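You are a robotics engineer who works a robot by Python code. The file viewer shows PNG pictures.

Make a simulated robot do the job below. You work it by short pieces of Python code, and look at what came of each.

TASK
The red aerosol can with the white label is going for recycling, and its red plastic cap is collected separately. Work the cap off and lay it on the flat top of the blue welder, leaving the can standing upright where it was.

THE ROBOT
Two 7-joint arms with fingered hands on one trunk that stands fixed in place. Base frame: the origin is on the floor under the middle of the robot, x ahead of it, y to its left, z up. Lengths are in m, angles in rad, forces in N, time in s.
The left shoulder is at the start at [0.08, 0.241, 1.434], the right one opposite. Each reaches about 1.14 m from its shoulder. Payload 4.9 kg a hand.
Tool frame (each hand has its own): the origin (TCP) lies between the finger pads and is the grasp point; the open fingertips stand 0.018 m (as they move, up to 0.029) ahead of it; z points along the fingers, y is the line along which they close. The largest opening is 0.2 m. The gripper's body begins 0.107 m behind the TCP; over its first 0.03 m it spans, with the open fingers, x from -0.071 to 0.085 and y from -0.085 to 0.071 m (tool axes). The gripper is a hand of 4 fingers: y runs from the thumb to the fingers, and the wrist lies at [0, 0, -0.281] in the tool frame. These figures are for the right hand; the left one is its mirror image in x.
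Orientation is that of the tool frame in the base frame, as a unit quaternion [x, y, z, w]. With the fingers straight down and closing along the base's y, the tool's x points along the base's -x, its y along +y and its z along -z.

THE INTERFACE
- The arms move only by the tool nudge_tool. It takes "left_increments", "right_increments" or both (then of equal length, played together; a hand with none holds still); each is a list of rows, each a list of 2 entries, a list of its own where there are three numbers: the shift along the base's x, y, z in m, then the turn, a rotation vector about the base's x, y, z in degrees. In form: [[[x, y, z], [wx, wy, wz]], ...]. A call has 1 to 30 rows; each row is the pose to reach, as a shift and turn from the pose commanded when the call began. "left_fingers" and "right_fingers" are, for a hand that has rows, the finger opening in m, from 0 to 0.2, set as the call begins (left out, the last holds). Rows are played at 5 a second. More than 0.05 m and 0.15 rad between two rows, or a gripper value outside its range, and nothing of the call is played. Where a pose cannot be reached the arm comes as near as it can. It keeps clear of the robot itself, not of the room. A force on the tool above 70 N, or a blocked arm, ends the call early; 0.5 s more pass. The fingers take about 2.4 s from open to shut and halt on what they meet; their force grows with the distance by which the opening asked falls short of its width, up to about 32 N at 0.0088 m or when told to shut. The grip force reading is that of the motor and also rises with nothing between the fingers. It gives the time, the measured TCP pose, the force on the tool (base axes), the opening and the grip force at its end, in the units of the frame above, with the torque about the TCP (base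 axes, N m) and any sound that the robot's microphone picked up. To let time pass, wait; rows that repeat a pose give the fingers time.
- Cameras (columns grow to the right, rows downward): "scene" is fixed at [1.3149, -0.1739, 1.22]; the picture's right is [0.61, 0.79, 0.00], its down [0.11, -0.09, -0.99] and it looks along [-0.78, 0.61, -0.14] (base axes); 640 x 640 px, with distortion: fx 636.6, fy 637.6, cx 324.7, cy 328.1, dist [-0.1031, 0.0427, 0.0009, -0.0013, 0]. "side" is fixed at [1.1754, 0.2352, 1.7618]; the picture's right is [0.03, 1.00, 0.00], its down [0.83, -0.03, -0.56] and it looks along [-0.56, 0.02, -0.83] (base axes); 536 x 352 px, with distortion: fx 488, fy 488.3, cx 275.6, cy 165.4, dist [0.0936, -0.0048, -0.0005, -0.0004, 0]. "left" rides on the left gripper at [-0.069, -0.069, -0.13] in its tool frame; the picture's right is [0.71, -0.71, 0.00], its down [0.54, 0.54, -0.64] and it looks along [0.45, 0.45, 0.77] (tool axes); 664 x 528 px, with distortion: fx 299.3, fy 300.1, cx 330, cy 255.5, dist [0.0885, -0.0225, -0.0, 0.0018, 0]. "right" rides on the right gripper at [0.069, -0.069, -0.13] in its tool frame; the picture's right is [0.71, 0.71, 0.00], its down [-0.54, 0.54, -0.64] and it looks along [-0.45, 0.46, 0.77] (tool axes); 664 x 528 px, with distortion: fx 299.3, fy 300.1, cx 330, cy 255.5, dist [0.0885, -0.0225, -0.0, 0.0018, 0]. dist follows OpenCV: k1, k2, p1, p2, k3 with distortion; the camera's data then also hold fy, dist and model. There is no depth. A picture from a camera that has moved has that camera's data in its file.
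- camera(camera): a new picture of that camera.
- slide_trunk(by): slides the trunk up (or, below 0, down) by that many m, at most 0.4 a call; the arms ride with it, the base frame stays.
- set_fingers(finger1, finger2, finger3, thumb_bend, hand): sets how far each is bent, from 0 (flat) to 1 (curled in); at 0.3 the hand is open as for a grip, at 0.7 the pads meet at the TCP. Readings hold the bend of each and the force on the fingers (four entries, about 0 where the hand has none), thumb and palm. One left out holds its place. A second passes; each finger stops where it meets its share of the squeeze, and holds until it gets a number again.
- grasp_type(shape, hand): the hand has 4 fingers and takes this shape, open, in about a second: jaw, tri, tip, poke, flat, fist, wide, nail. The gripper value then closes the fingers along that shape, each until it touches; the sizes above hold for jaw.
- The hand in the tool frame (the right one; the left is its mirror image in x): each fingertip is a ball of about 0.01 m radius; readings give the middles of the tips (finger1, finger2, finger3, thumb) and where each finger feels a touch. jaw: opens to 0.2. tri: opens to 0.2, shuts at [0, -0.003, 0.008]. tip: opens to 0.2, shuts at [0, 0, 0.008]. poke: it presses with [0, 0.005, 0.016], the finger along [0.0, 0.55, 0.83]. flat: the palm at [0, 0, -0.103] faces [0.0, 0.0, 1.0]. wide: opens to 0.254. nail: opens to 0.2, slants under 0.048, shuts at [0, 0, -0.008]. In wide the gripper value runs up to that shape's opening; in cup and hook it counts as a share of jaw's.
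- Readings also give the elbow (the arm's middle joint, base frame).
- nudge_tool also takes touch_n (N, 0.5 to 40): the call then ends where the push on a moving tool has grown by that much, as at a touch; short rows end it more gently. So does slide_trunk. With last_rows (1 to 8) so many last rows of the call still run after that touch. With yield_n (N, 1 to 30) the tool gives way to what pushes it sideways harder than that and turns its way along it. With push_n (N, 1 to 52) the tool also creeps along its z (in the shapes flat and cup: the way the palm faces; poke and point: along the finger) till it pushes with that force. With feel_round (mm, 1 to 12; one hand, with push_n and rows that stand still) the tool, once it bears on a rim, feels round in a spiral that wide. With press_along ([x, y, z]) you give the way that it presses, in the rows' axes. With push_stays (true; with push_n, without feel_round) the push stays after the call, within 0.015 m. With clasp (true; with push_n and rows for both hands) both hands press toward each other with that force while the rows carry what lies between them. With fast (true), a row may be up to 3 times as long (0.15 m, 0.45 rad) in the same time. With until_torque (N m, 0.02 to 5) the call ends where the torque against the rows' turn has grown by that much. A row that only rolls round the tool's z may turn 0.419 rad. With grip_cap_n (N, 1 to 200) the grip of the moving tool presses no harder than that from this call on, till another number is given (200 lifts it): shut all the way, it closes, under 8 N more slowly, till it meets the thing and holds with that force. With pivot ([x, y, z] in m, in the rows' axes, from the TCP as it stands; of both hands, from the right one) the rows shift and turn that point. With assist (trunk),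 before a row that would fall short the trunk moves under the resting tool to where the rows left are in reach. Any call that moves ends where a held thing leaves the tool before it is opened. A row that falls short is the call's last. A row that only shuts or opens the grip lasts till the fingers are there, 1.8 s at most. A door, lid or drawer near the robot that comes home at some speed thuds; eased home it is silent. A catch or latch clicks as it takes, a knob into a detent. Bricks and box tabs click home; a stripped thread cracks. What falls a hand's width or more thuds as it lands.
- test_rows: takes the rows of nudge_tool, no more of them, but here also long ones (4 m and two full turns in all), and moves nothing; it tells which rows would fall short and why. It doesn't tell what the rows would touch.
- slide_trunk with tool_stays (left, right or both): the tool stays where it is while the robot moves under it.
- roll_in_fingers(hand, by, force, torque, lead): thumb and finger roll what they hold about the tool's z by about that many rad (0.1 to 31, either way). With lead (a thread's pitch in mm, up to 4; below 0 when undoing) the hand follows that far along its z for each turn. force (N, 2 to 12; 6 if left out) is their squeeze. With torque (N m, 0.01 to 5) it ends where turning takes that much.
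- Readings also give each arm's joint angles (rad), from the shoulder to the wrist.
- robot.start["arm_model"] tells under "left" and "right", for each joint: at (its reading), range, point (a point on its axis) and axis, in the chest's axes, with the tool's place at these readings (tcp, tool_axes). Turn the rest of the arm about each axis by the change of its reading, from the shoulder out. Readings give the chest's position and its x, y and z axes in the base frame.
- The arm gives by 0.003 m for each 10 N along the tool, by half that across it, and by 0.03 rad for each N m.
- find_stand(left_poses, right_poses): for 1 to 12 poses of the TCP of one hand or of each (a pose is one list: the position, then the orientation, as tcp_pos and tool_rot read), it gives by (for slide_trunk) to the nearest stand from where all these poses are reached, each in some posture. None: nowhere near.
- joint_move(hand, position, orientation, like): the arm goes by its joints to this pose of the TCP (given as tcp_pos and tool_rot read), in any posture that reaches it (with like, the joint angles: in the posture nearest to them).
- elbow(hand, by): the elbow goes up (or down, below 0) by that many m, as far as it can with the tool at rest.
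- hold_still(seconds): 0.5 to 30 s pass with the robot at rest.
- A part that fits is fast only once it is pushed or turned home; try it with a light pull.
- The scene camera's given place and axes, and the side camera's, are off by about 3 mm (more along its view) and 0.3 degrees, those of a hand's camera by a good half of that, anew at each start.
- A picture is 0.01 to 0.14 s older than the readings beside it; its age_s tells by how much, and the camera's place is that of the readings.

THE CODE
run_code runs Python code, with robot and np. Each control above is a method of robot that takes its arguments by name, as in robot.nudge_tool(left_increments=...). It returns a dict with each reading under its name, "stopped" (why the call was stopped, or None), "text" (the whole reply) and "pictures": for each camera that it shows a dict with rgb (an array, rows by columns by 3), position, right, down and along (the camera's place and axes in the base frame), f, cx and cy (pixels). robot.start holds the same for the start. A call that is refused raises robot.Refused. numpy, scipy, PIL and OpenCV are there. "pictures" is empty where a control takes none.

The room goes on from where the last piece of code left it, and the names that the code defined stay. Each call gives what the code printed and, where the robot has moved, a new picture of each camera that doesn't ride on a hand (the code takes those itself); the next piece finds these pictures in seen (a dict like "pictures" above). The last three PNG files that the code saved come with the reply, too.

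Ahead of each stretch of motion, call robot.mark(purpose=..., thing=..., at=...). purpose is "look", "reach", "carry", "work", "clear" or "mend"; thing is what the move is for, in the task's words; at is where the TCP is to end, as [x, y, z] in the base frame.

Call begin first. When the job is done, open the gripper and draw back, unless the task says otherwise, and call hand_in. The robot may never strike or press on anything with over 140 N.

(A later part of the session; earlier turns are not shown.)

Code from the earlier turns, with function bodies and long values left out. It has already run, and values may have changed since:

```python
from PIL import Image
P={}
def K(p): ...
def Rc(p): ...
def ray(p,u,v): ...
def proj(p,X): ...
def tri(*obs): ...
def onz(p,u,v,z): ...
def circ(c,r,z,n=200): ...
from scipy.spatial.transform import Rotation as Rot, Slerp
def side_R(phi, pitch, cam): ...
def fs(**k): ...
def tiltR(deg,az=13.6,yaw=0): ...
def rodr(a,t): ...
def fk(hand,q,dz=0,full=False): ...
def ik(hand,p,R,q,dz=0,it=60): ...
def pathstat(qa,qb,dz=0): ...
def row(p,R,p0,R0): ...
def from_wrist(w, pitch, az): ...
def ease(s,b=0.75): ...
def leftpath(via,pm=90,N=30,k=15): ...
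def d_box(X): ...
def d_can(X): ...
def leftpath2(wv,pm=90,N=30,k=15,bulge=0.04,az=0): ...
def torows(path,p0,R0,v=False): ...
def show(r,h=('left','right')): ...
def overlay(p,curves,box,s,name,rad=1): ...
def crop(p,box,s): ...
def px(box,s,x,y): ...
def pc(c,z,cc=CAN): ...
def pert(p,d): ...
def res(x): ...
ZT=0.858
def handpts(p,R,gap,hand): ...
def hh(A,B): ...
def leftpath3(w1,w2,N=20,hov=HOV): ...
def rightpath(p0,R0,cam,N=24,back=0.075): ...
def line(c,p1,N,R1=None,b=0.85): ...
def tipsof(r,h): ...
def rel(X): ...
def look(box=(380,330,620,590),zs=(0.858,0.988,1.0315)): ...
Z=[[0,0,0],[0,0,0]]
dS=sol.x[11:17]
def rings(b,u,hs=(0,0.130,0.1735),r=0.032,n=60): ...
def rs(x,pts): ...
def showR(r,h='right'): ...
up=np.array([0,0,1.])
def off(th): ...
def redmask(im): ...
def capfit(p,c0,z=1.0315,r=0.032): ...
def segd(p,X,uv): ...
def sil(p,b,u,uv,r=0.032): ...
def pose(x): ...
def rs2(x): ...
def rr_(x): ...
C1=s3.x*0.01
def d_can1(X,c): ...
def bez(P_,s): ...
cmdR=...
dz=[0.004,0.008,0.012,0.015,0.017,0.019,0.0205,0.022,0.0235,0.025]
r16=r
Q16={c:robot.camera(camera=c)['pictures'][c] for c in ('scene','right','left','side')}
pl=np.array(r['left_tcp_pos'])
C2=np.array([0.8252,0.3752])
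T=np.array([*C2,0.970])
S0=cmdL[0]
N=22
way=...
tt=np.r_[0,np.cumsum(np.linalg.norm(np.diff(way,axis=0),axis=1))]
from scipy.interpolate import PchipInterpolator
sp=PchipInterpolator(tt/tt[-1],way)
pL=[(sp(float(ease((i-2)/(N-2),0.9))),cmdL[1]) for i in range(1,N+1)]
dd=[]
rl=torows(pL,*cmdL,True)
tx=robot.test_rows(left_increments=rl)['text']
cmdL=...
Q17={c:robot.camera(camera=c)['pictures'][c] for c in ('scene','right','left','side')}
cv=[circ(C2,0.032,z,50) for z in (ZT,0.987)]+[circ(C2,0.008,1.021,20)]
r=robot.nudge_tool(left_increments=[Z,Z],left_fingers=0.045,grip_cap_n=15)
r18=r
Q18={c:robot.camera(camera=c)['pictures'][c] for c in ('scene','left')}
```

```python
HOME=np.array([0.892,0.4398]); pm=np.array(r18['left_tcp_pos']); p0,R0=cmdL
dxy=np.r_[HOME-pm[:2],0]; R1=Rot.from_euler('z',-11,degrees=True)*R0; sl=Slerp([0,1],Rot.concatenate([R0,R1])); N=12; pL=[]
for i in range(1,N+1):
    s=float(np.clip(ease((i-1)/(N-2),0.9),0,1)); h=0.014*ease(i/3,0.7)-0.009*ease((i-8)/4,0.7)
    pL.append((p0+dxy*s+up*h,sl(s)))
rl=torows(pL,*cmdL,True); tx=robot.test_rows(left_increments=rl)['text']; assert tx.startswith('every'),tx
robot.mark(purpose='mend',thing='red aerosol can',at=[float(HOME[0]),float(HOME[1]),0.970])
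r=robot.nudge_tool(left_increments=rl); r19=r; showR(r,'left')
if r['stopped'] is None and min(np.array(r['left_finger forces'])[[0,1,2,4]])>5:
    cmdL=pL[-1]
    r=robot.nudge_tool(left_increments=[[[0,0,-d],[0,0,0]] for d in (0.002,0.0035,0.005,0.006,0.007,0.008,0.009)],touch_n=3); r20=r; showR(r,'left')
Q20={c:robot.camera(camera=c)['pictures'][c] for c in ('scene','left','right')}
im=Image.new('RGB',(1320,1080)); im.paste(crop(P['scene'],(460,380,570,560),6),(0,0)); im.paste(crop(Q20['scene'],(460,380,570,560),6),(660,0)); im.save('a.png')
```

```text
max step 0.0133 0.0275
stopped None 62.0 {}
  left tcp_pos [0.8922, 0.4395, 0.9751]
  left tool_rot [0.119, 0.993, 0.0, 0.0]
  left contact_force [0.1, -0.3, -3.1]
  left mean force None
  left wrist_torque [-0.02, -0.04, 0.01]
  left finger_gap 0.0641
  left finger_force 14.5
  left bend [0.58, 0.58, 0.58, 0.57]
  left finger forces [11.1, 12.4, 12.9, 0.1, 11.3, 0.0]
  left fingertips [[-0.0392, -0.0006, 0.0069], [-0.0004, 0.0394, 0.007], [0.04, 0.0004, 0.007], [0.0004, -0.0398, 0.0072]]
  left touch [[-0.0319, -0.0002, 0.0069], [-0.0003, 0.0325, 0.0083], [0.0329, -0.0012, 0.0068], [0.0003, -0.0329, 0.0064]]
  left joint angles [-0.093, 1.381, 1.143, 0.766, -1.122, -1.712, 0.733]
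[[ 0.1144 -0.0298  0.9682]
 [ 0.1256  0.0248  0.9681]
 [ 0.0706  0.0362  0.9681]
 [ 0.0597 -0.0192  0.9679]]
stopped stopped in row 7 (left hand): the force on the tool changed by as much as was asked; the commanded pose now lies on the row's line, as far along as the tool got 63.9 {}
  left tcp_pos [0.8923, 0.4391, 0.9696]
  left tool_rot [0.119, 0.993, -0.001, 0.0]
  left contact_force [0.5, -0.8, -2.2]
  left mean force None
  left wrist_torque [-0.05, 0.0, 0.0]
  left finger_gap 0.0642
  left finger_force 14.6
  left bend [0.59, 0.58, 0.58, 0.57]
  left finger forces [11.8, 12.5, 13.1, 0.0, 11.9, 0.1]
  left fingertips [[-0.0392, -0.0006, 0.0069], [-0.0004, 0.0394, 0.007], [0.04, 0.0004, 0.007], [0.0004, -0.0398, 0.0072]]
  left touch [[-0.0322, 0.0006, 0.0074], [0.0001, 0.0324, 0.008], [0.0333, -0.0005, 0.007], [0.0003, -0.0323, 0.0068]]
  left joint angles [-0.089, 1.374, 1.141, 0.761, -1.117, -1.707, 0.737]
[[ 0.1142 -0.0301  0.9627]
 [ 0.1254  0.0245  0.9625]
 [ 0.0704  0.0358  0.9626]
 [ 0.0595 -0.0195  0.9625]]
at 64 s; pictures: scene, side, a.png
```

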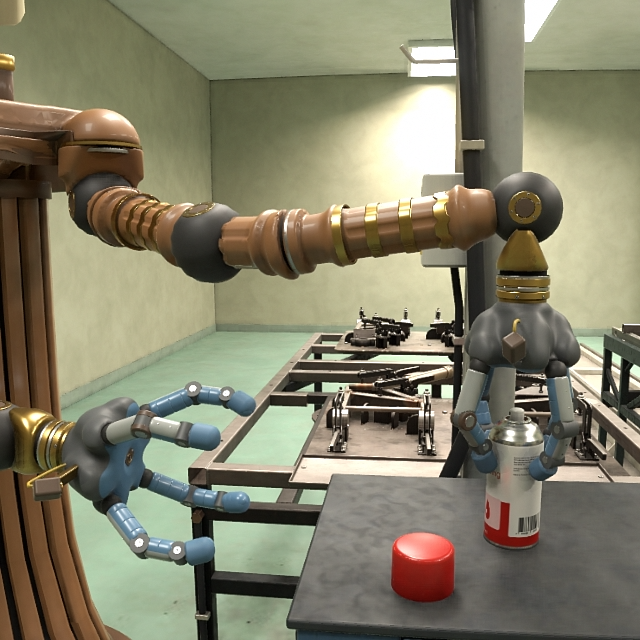

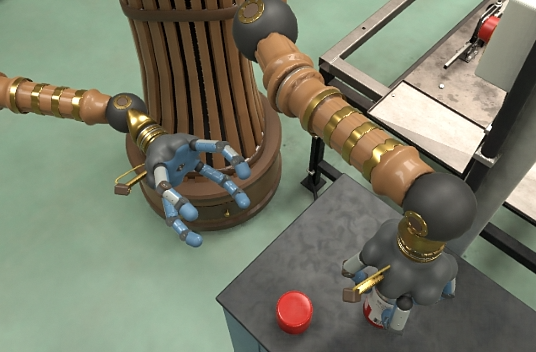

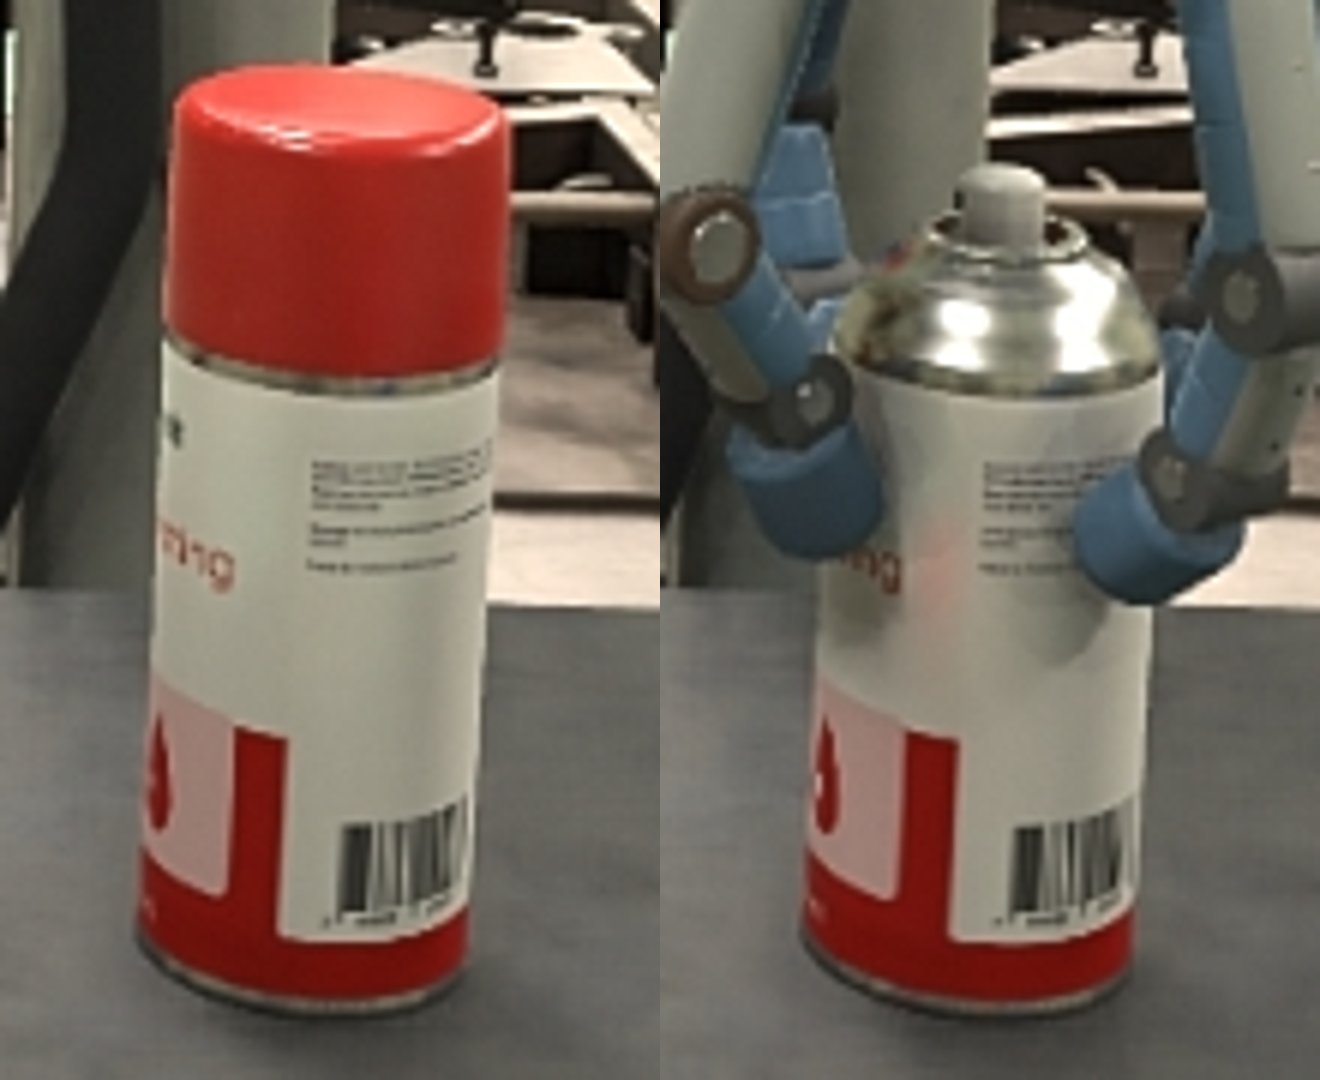

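```python
cmdL=(np.array([*cmdL[0][:2],0.9693]),cmdL[1]); S0,R0=cmdL; E=np.array([0.80,0.37,1.14]); N=16
R1=Rot.from_rotvec(np.radians(18)*np.array([np.sin(0.2),-np.cos(0.2),0]))*R0; sl=Slerp([0,1],Rot.concatenate([R0,R1])); pL=[]
for i in range(1,N+1):
    s=float(np.clip(ease((i-2)/(N-2),0.9),0,1))
    pL.append((bez([S0,S0+[0,0,0.06],S0+[0,0,0.12],S0+[0,0,0.17],E],s),sl(float(np.clip(ease((s-0.4)/0.6,0.8),0,1)))))
dd=[]
for p,R in pL:
    H=handpts(p,R,0.11,'left'); dd.append([(d_can1(H[0],HOME)-H[1]).min(),(d_box(H[0])-H[1]).min(),hh(H,handpts(*cmdR,0.145,'right'))])
print(np.min(dd,0)); assert np.min(dd)>0.012
rl=torows(pL,*cmdL,True); tx=robot.test_rows(left_increments=rl)['text']; print(tx); assert tx.startswith('every')
q=np.array(r20['left_joint angles'])
for p,R in pL: q,ok=ik('left',p,R.as_matrix(),q,-0.15)
pts_=fk('left',q,-0.15)[0]; print(ok,q.round(2),pts_[[3,5]],d_box(np.linspace(pts_[3],pts_[5],10)).min())
robot.mark(purpose='clear',thing='red aerosol can',at=[float(v) for v in E])
r=robot.nudge_tool(left_increments=rl,left_fingers=0.11); show(r); print([l for l in r['text'].split('\n') if 'heard' in l])
Qf={c:robot.camera(camera=c)['pictures'][c] for c in ('scene','right')}
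im=Image.new('RGB',(1440,960)); im.paste(crop(P['scene'],(380,370,560,610),4),(0,0)); im.paste(crop(Qf['scene'],(380,370,560,610),4),(720,0)); im.save('a.png')
Image.fromarray(Qf['right']['rgb']).save('b.png')
```

```text
[0.021  0.1488 0.1541]
max step 0.0223 0.0704
every row is in reach
left fingertips at the last pose, as now bent (base frame): [[0.838, 0.36, 1.144], [0.81, 0.409, 1.139], [0.765, 0.381, 1.122], [0.793, 0.333, 1.128]]
True [-0.49  1.36  1.05  1.61 -1.11 -1.86  0.41] [[0.4865 0.0669 1.2115]
 [0.7149 0.3528 1.407 ]] 0.22814417295779332
stopped None t 69.4
left {'tcp_pos': [0.7995, 0.3718, 1.1409], 'tool_rot': [0.122, 0.98, 0.051, 0.148], 'contact_force': [0.4, 0.0, -0.2], 'wrist_torque': [0.01, 0.02, -0.02], 'finger_gap': 0.1093, 'finger_force': 0.0, 'finger forces': [0.0, 0.0, 0.0, 0.1, 0.0, 0.1], 'joint angles': [-0.532, 1.454, 1.147, 1.627, -1.227, -1.775, 0.351], 'elbow': [0.4841, 0.0497, 1.2441]}
right {'tcp_pos': [0.7192, 0.1413, 0.9652], 'tool_rot': [-0.508, 0.535, -0.016, 0.675], 'contact_force': [-0.7, -0.5, -0.1], 'wrist_torque': [0.0, 0.0, -0.01], 'finger_gap': 0.1422, 'finger_force': 0.0, 'finger forces': [0.1, 0.1, 0.1, 0.1, 0.0, 0.1], 'joint angles': [0.674, 1.023, -1.881, 1.955, -0.541, -0.651, -0.822], 'elbow': [0.3992, -0.4451, 1.0359]}
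chest [0.0058, -0.0003, 1.2795]
[]
at 69 s; pictures: scene, side, a.png, b.png
```

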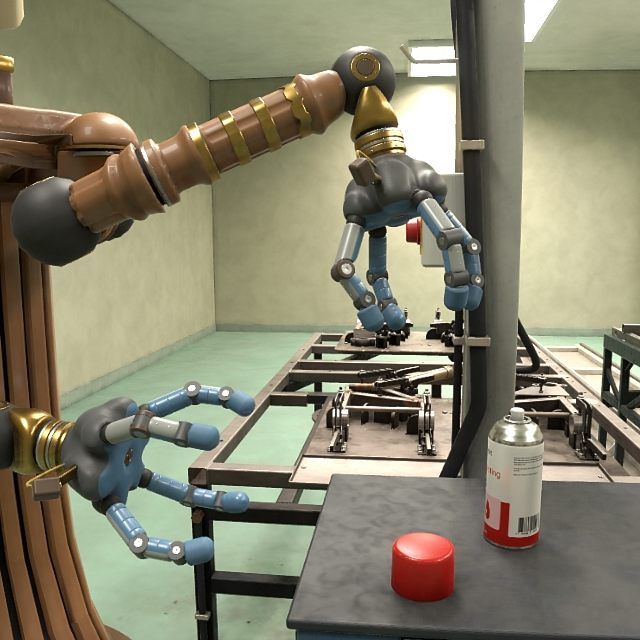

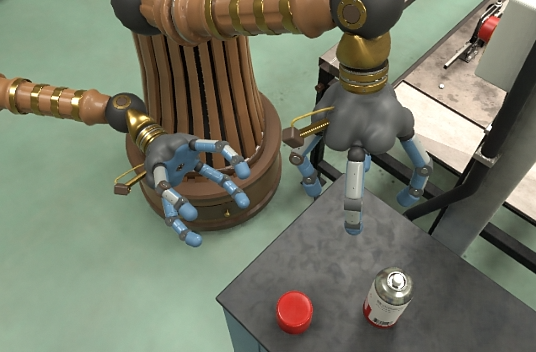

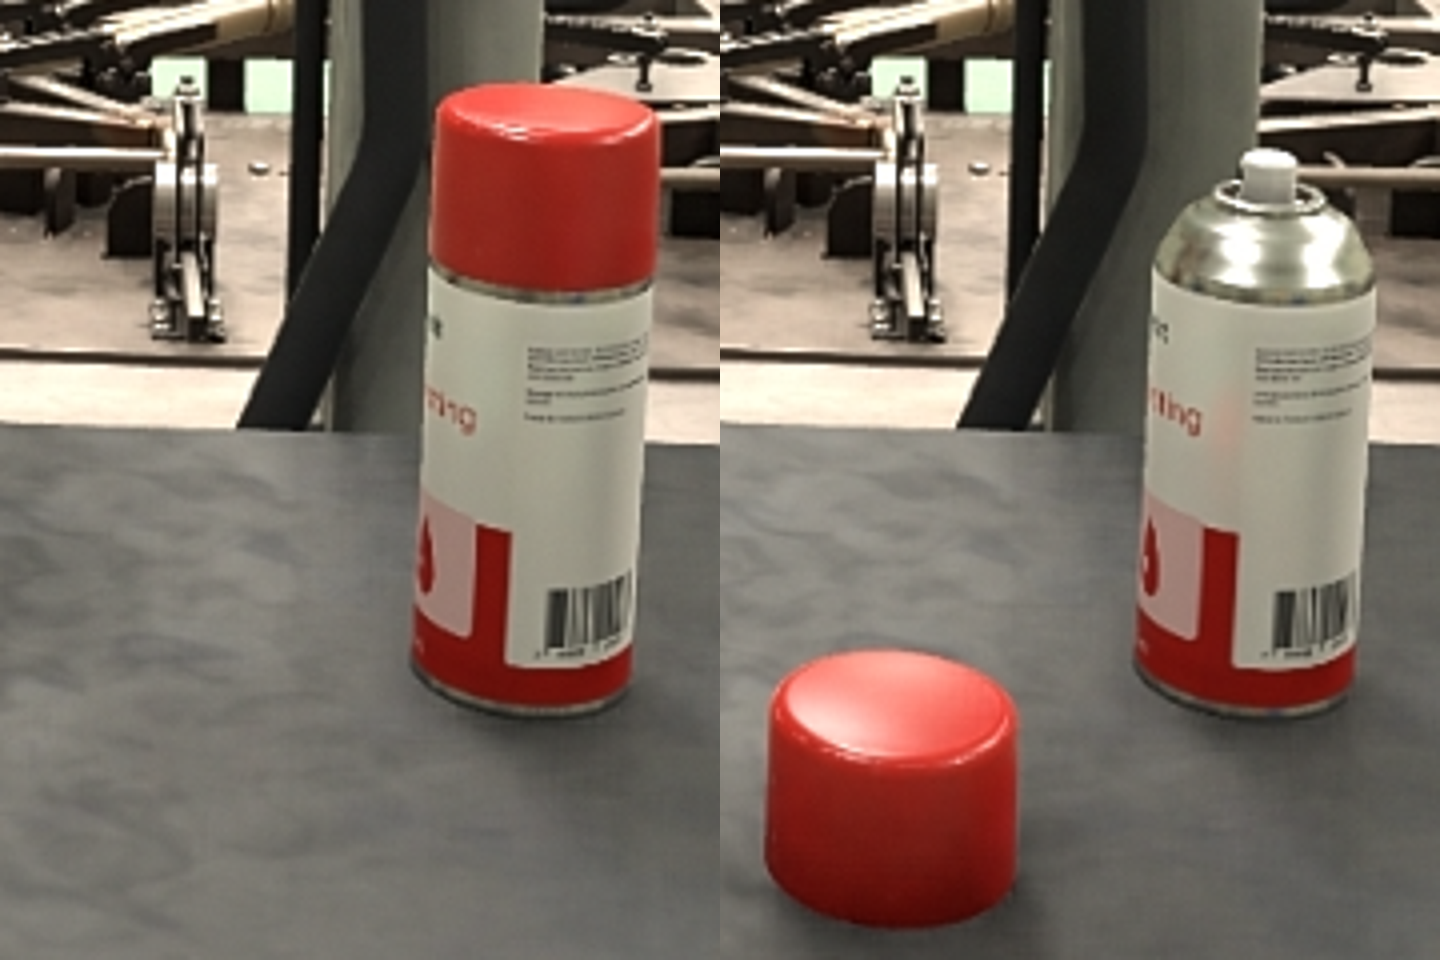

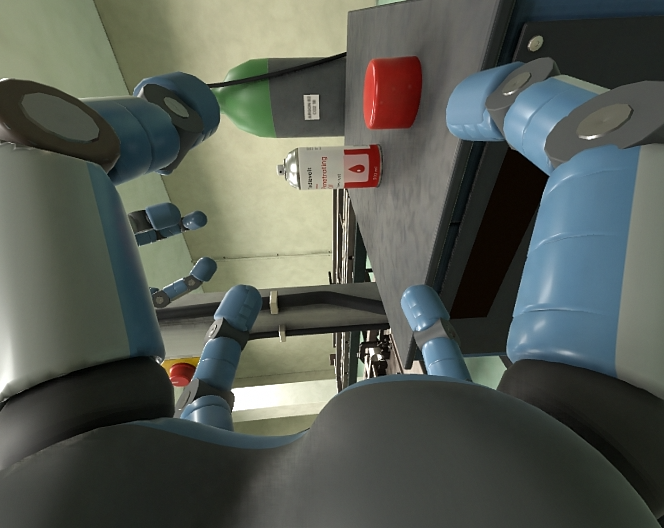

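Request:
hand_in()

```text
Handed in.
```

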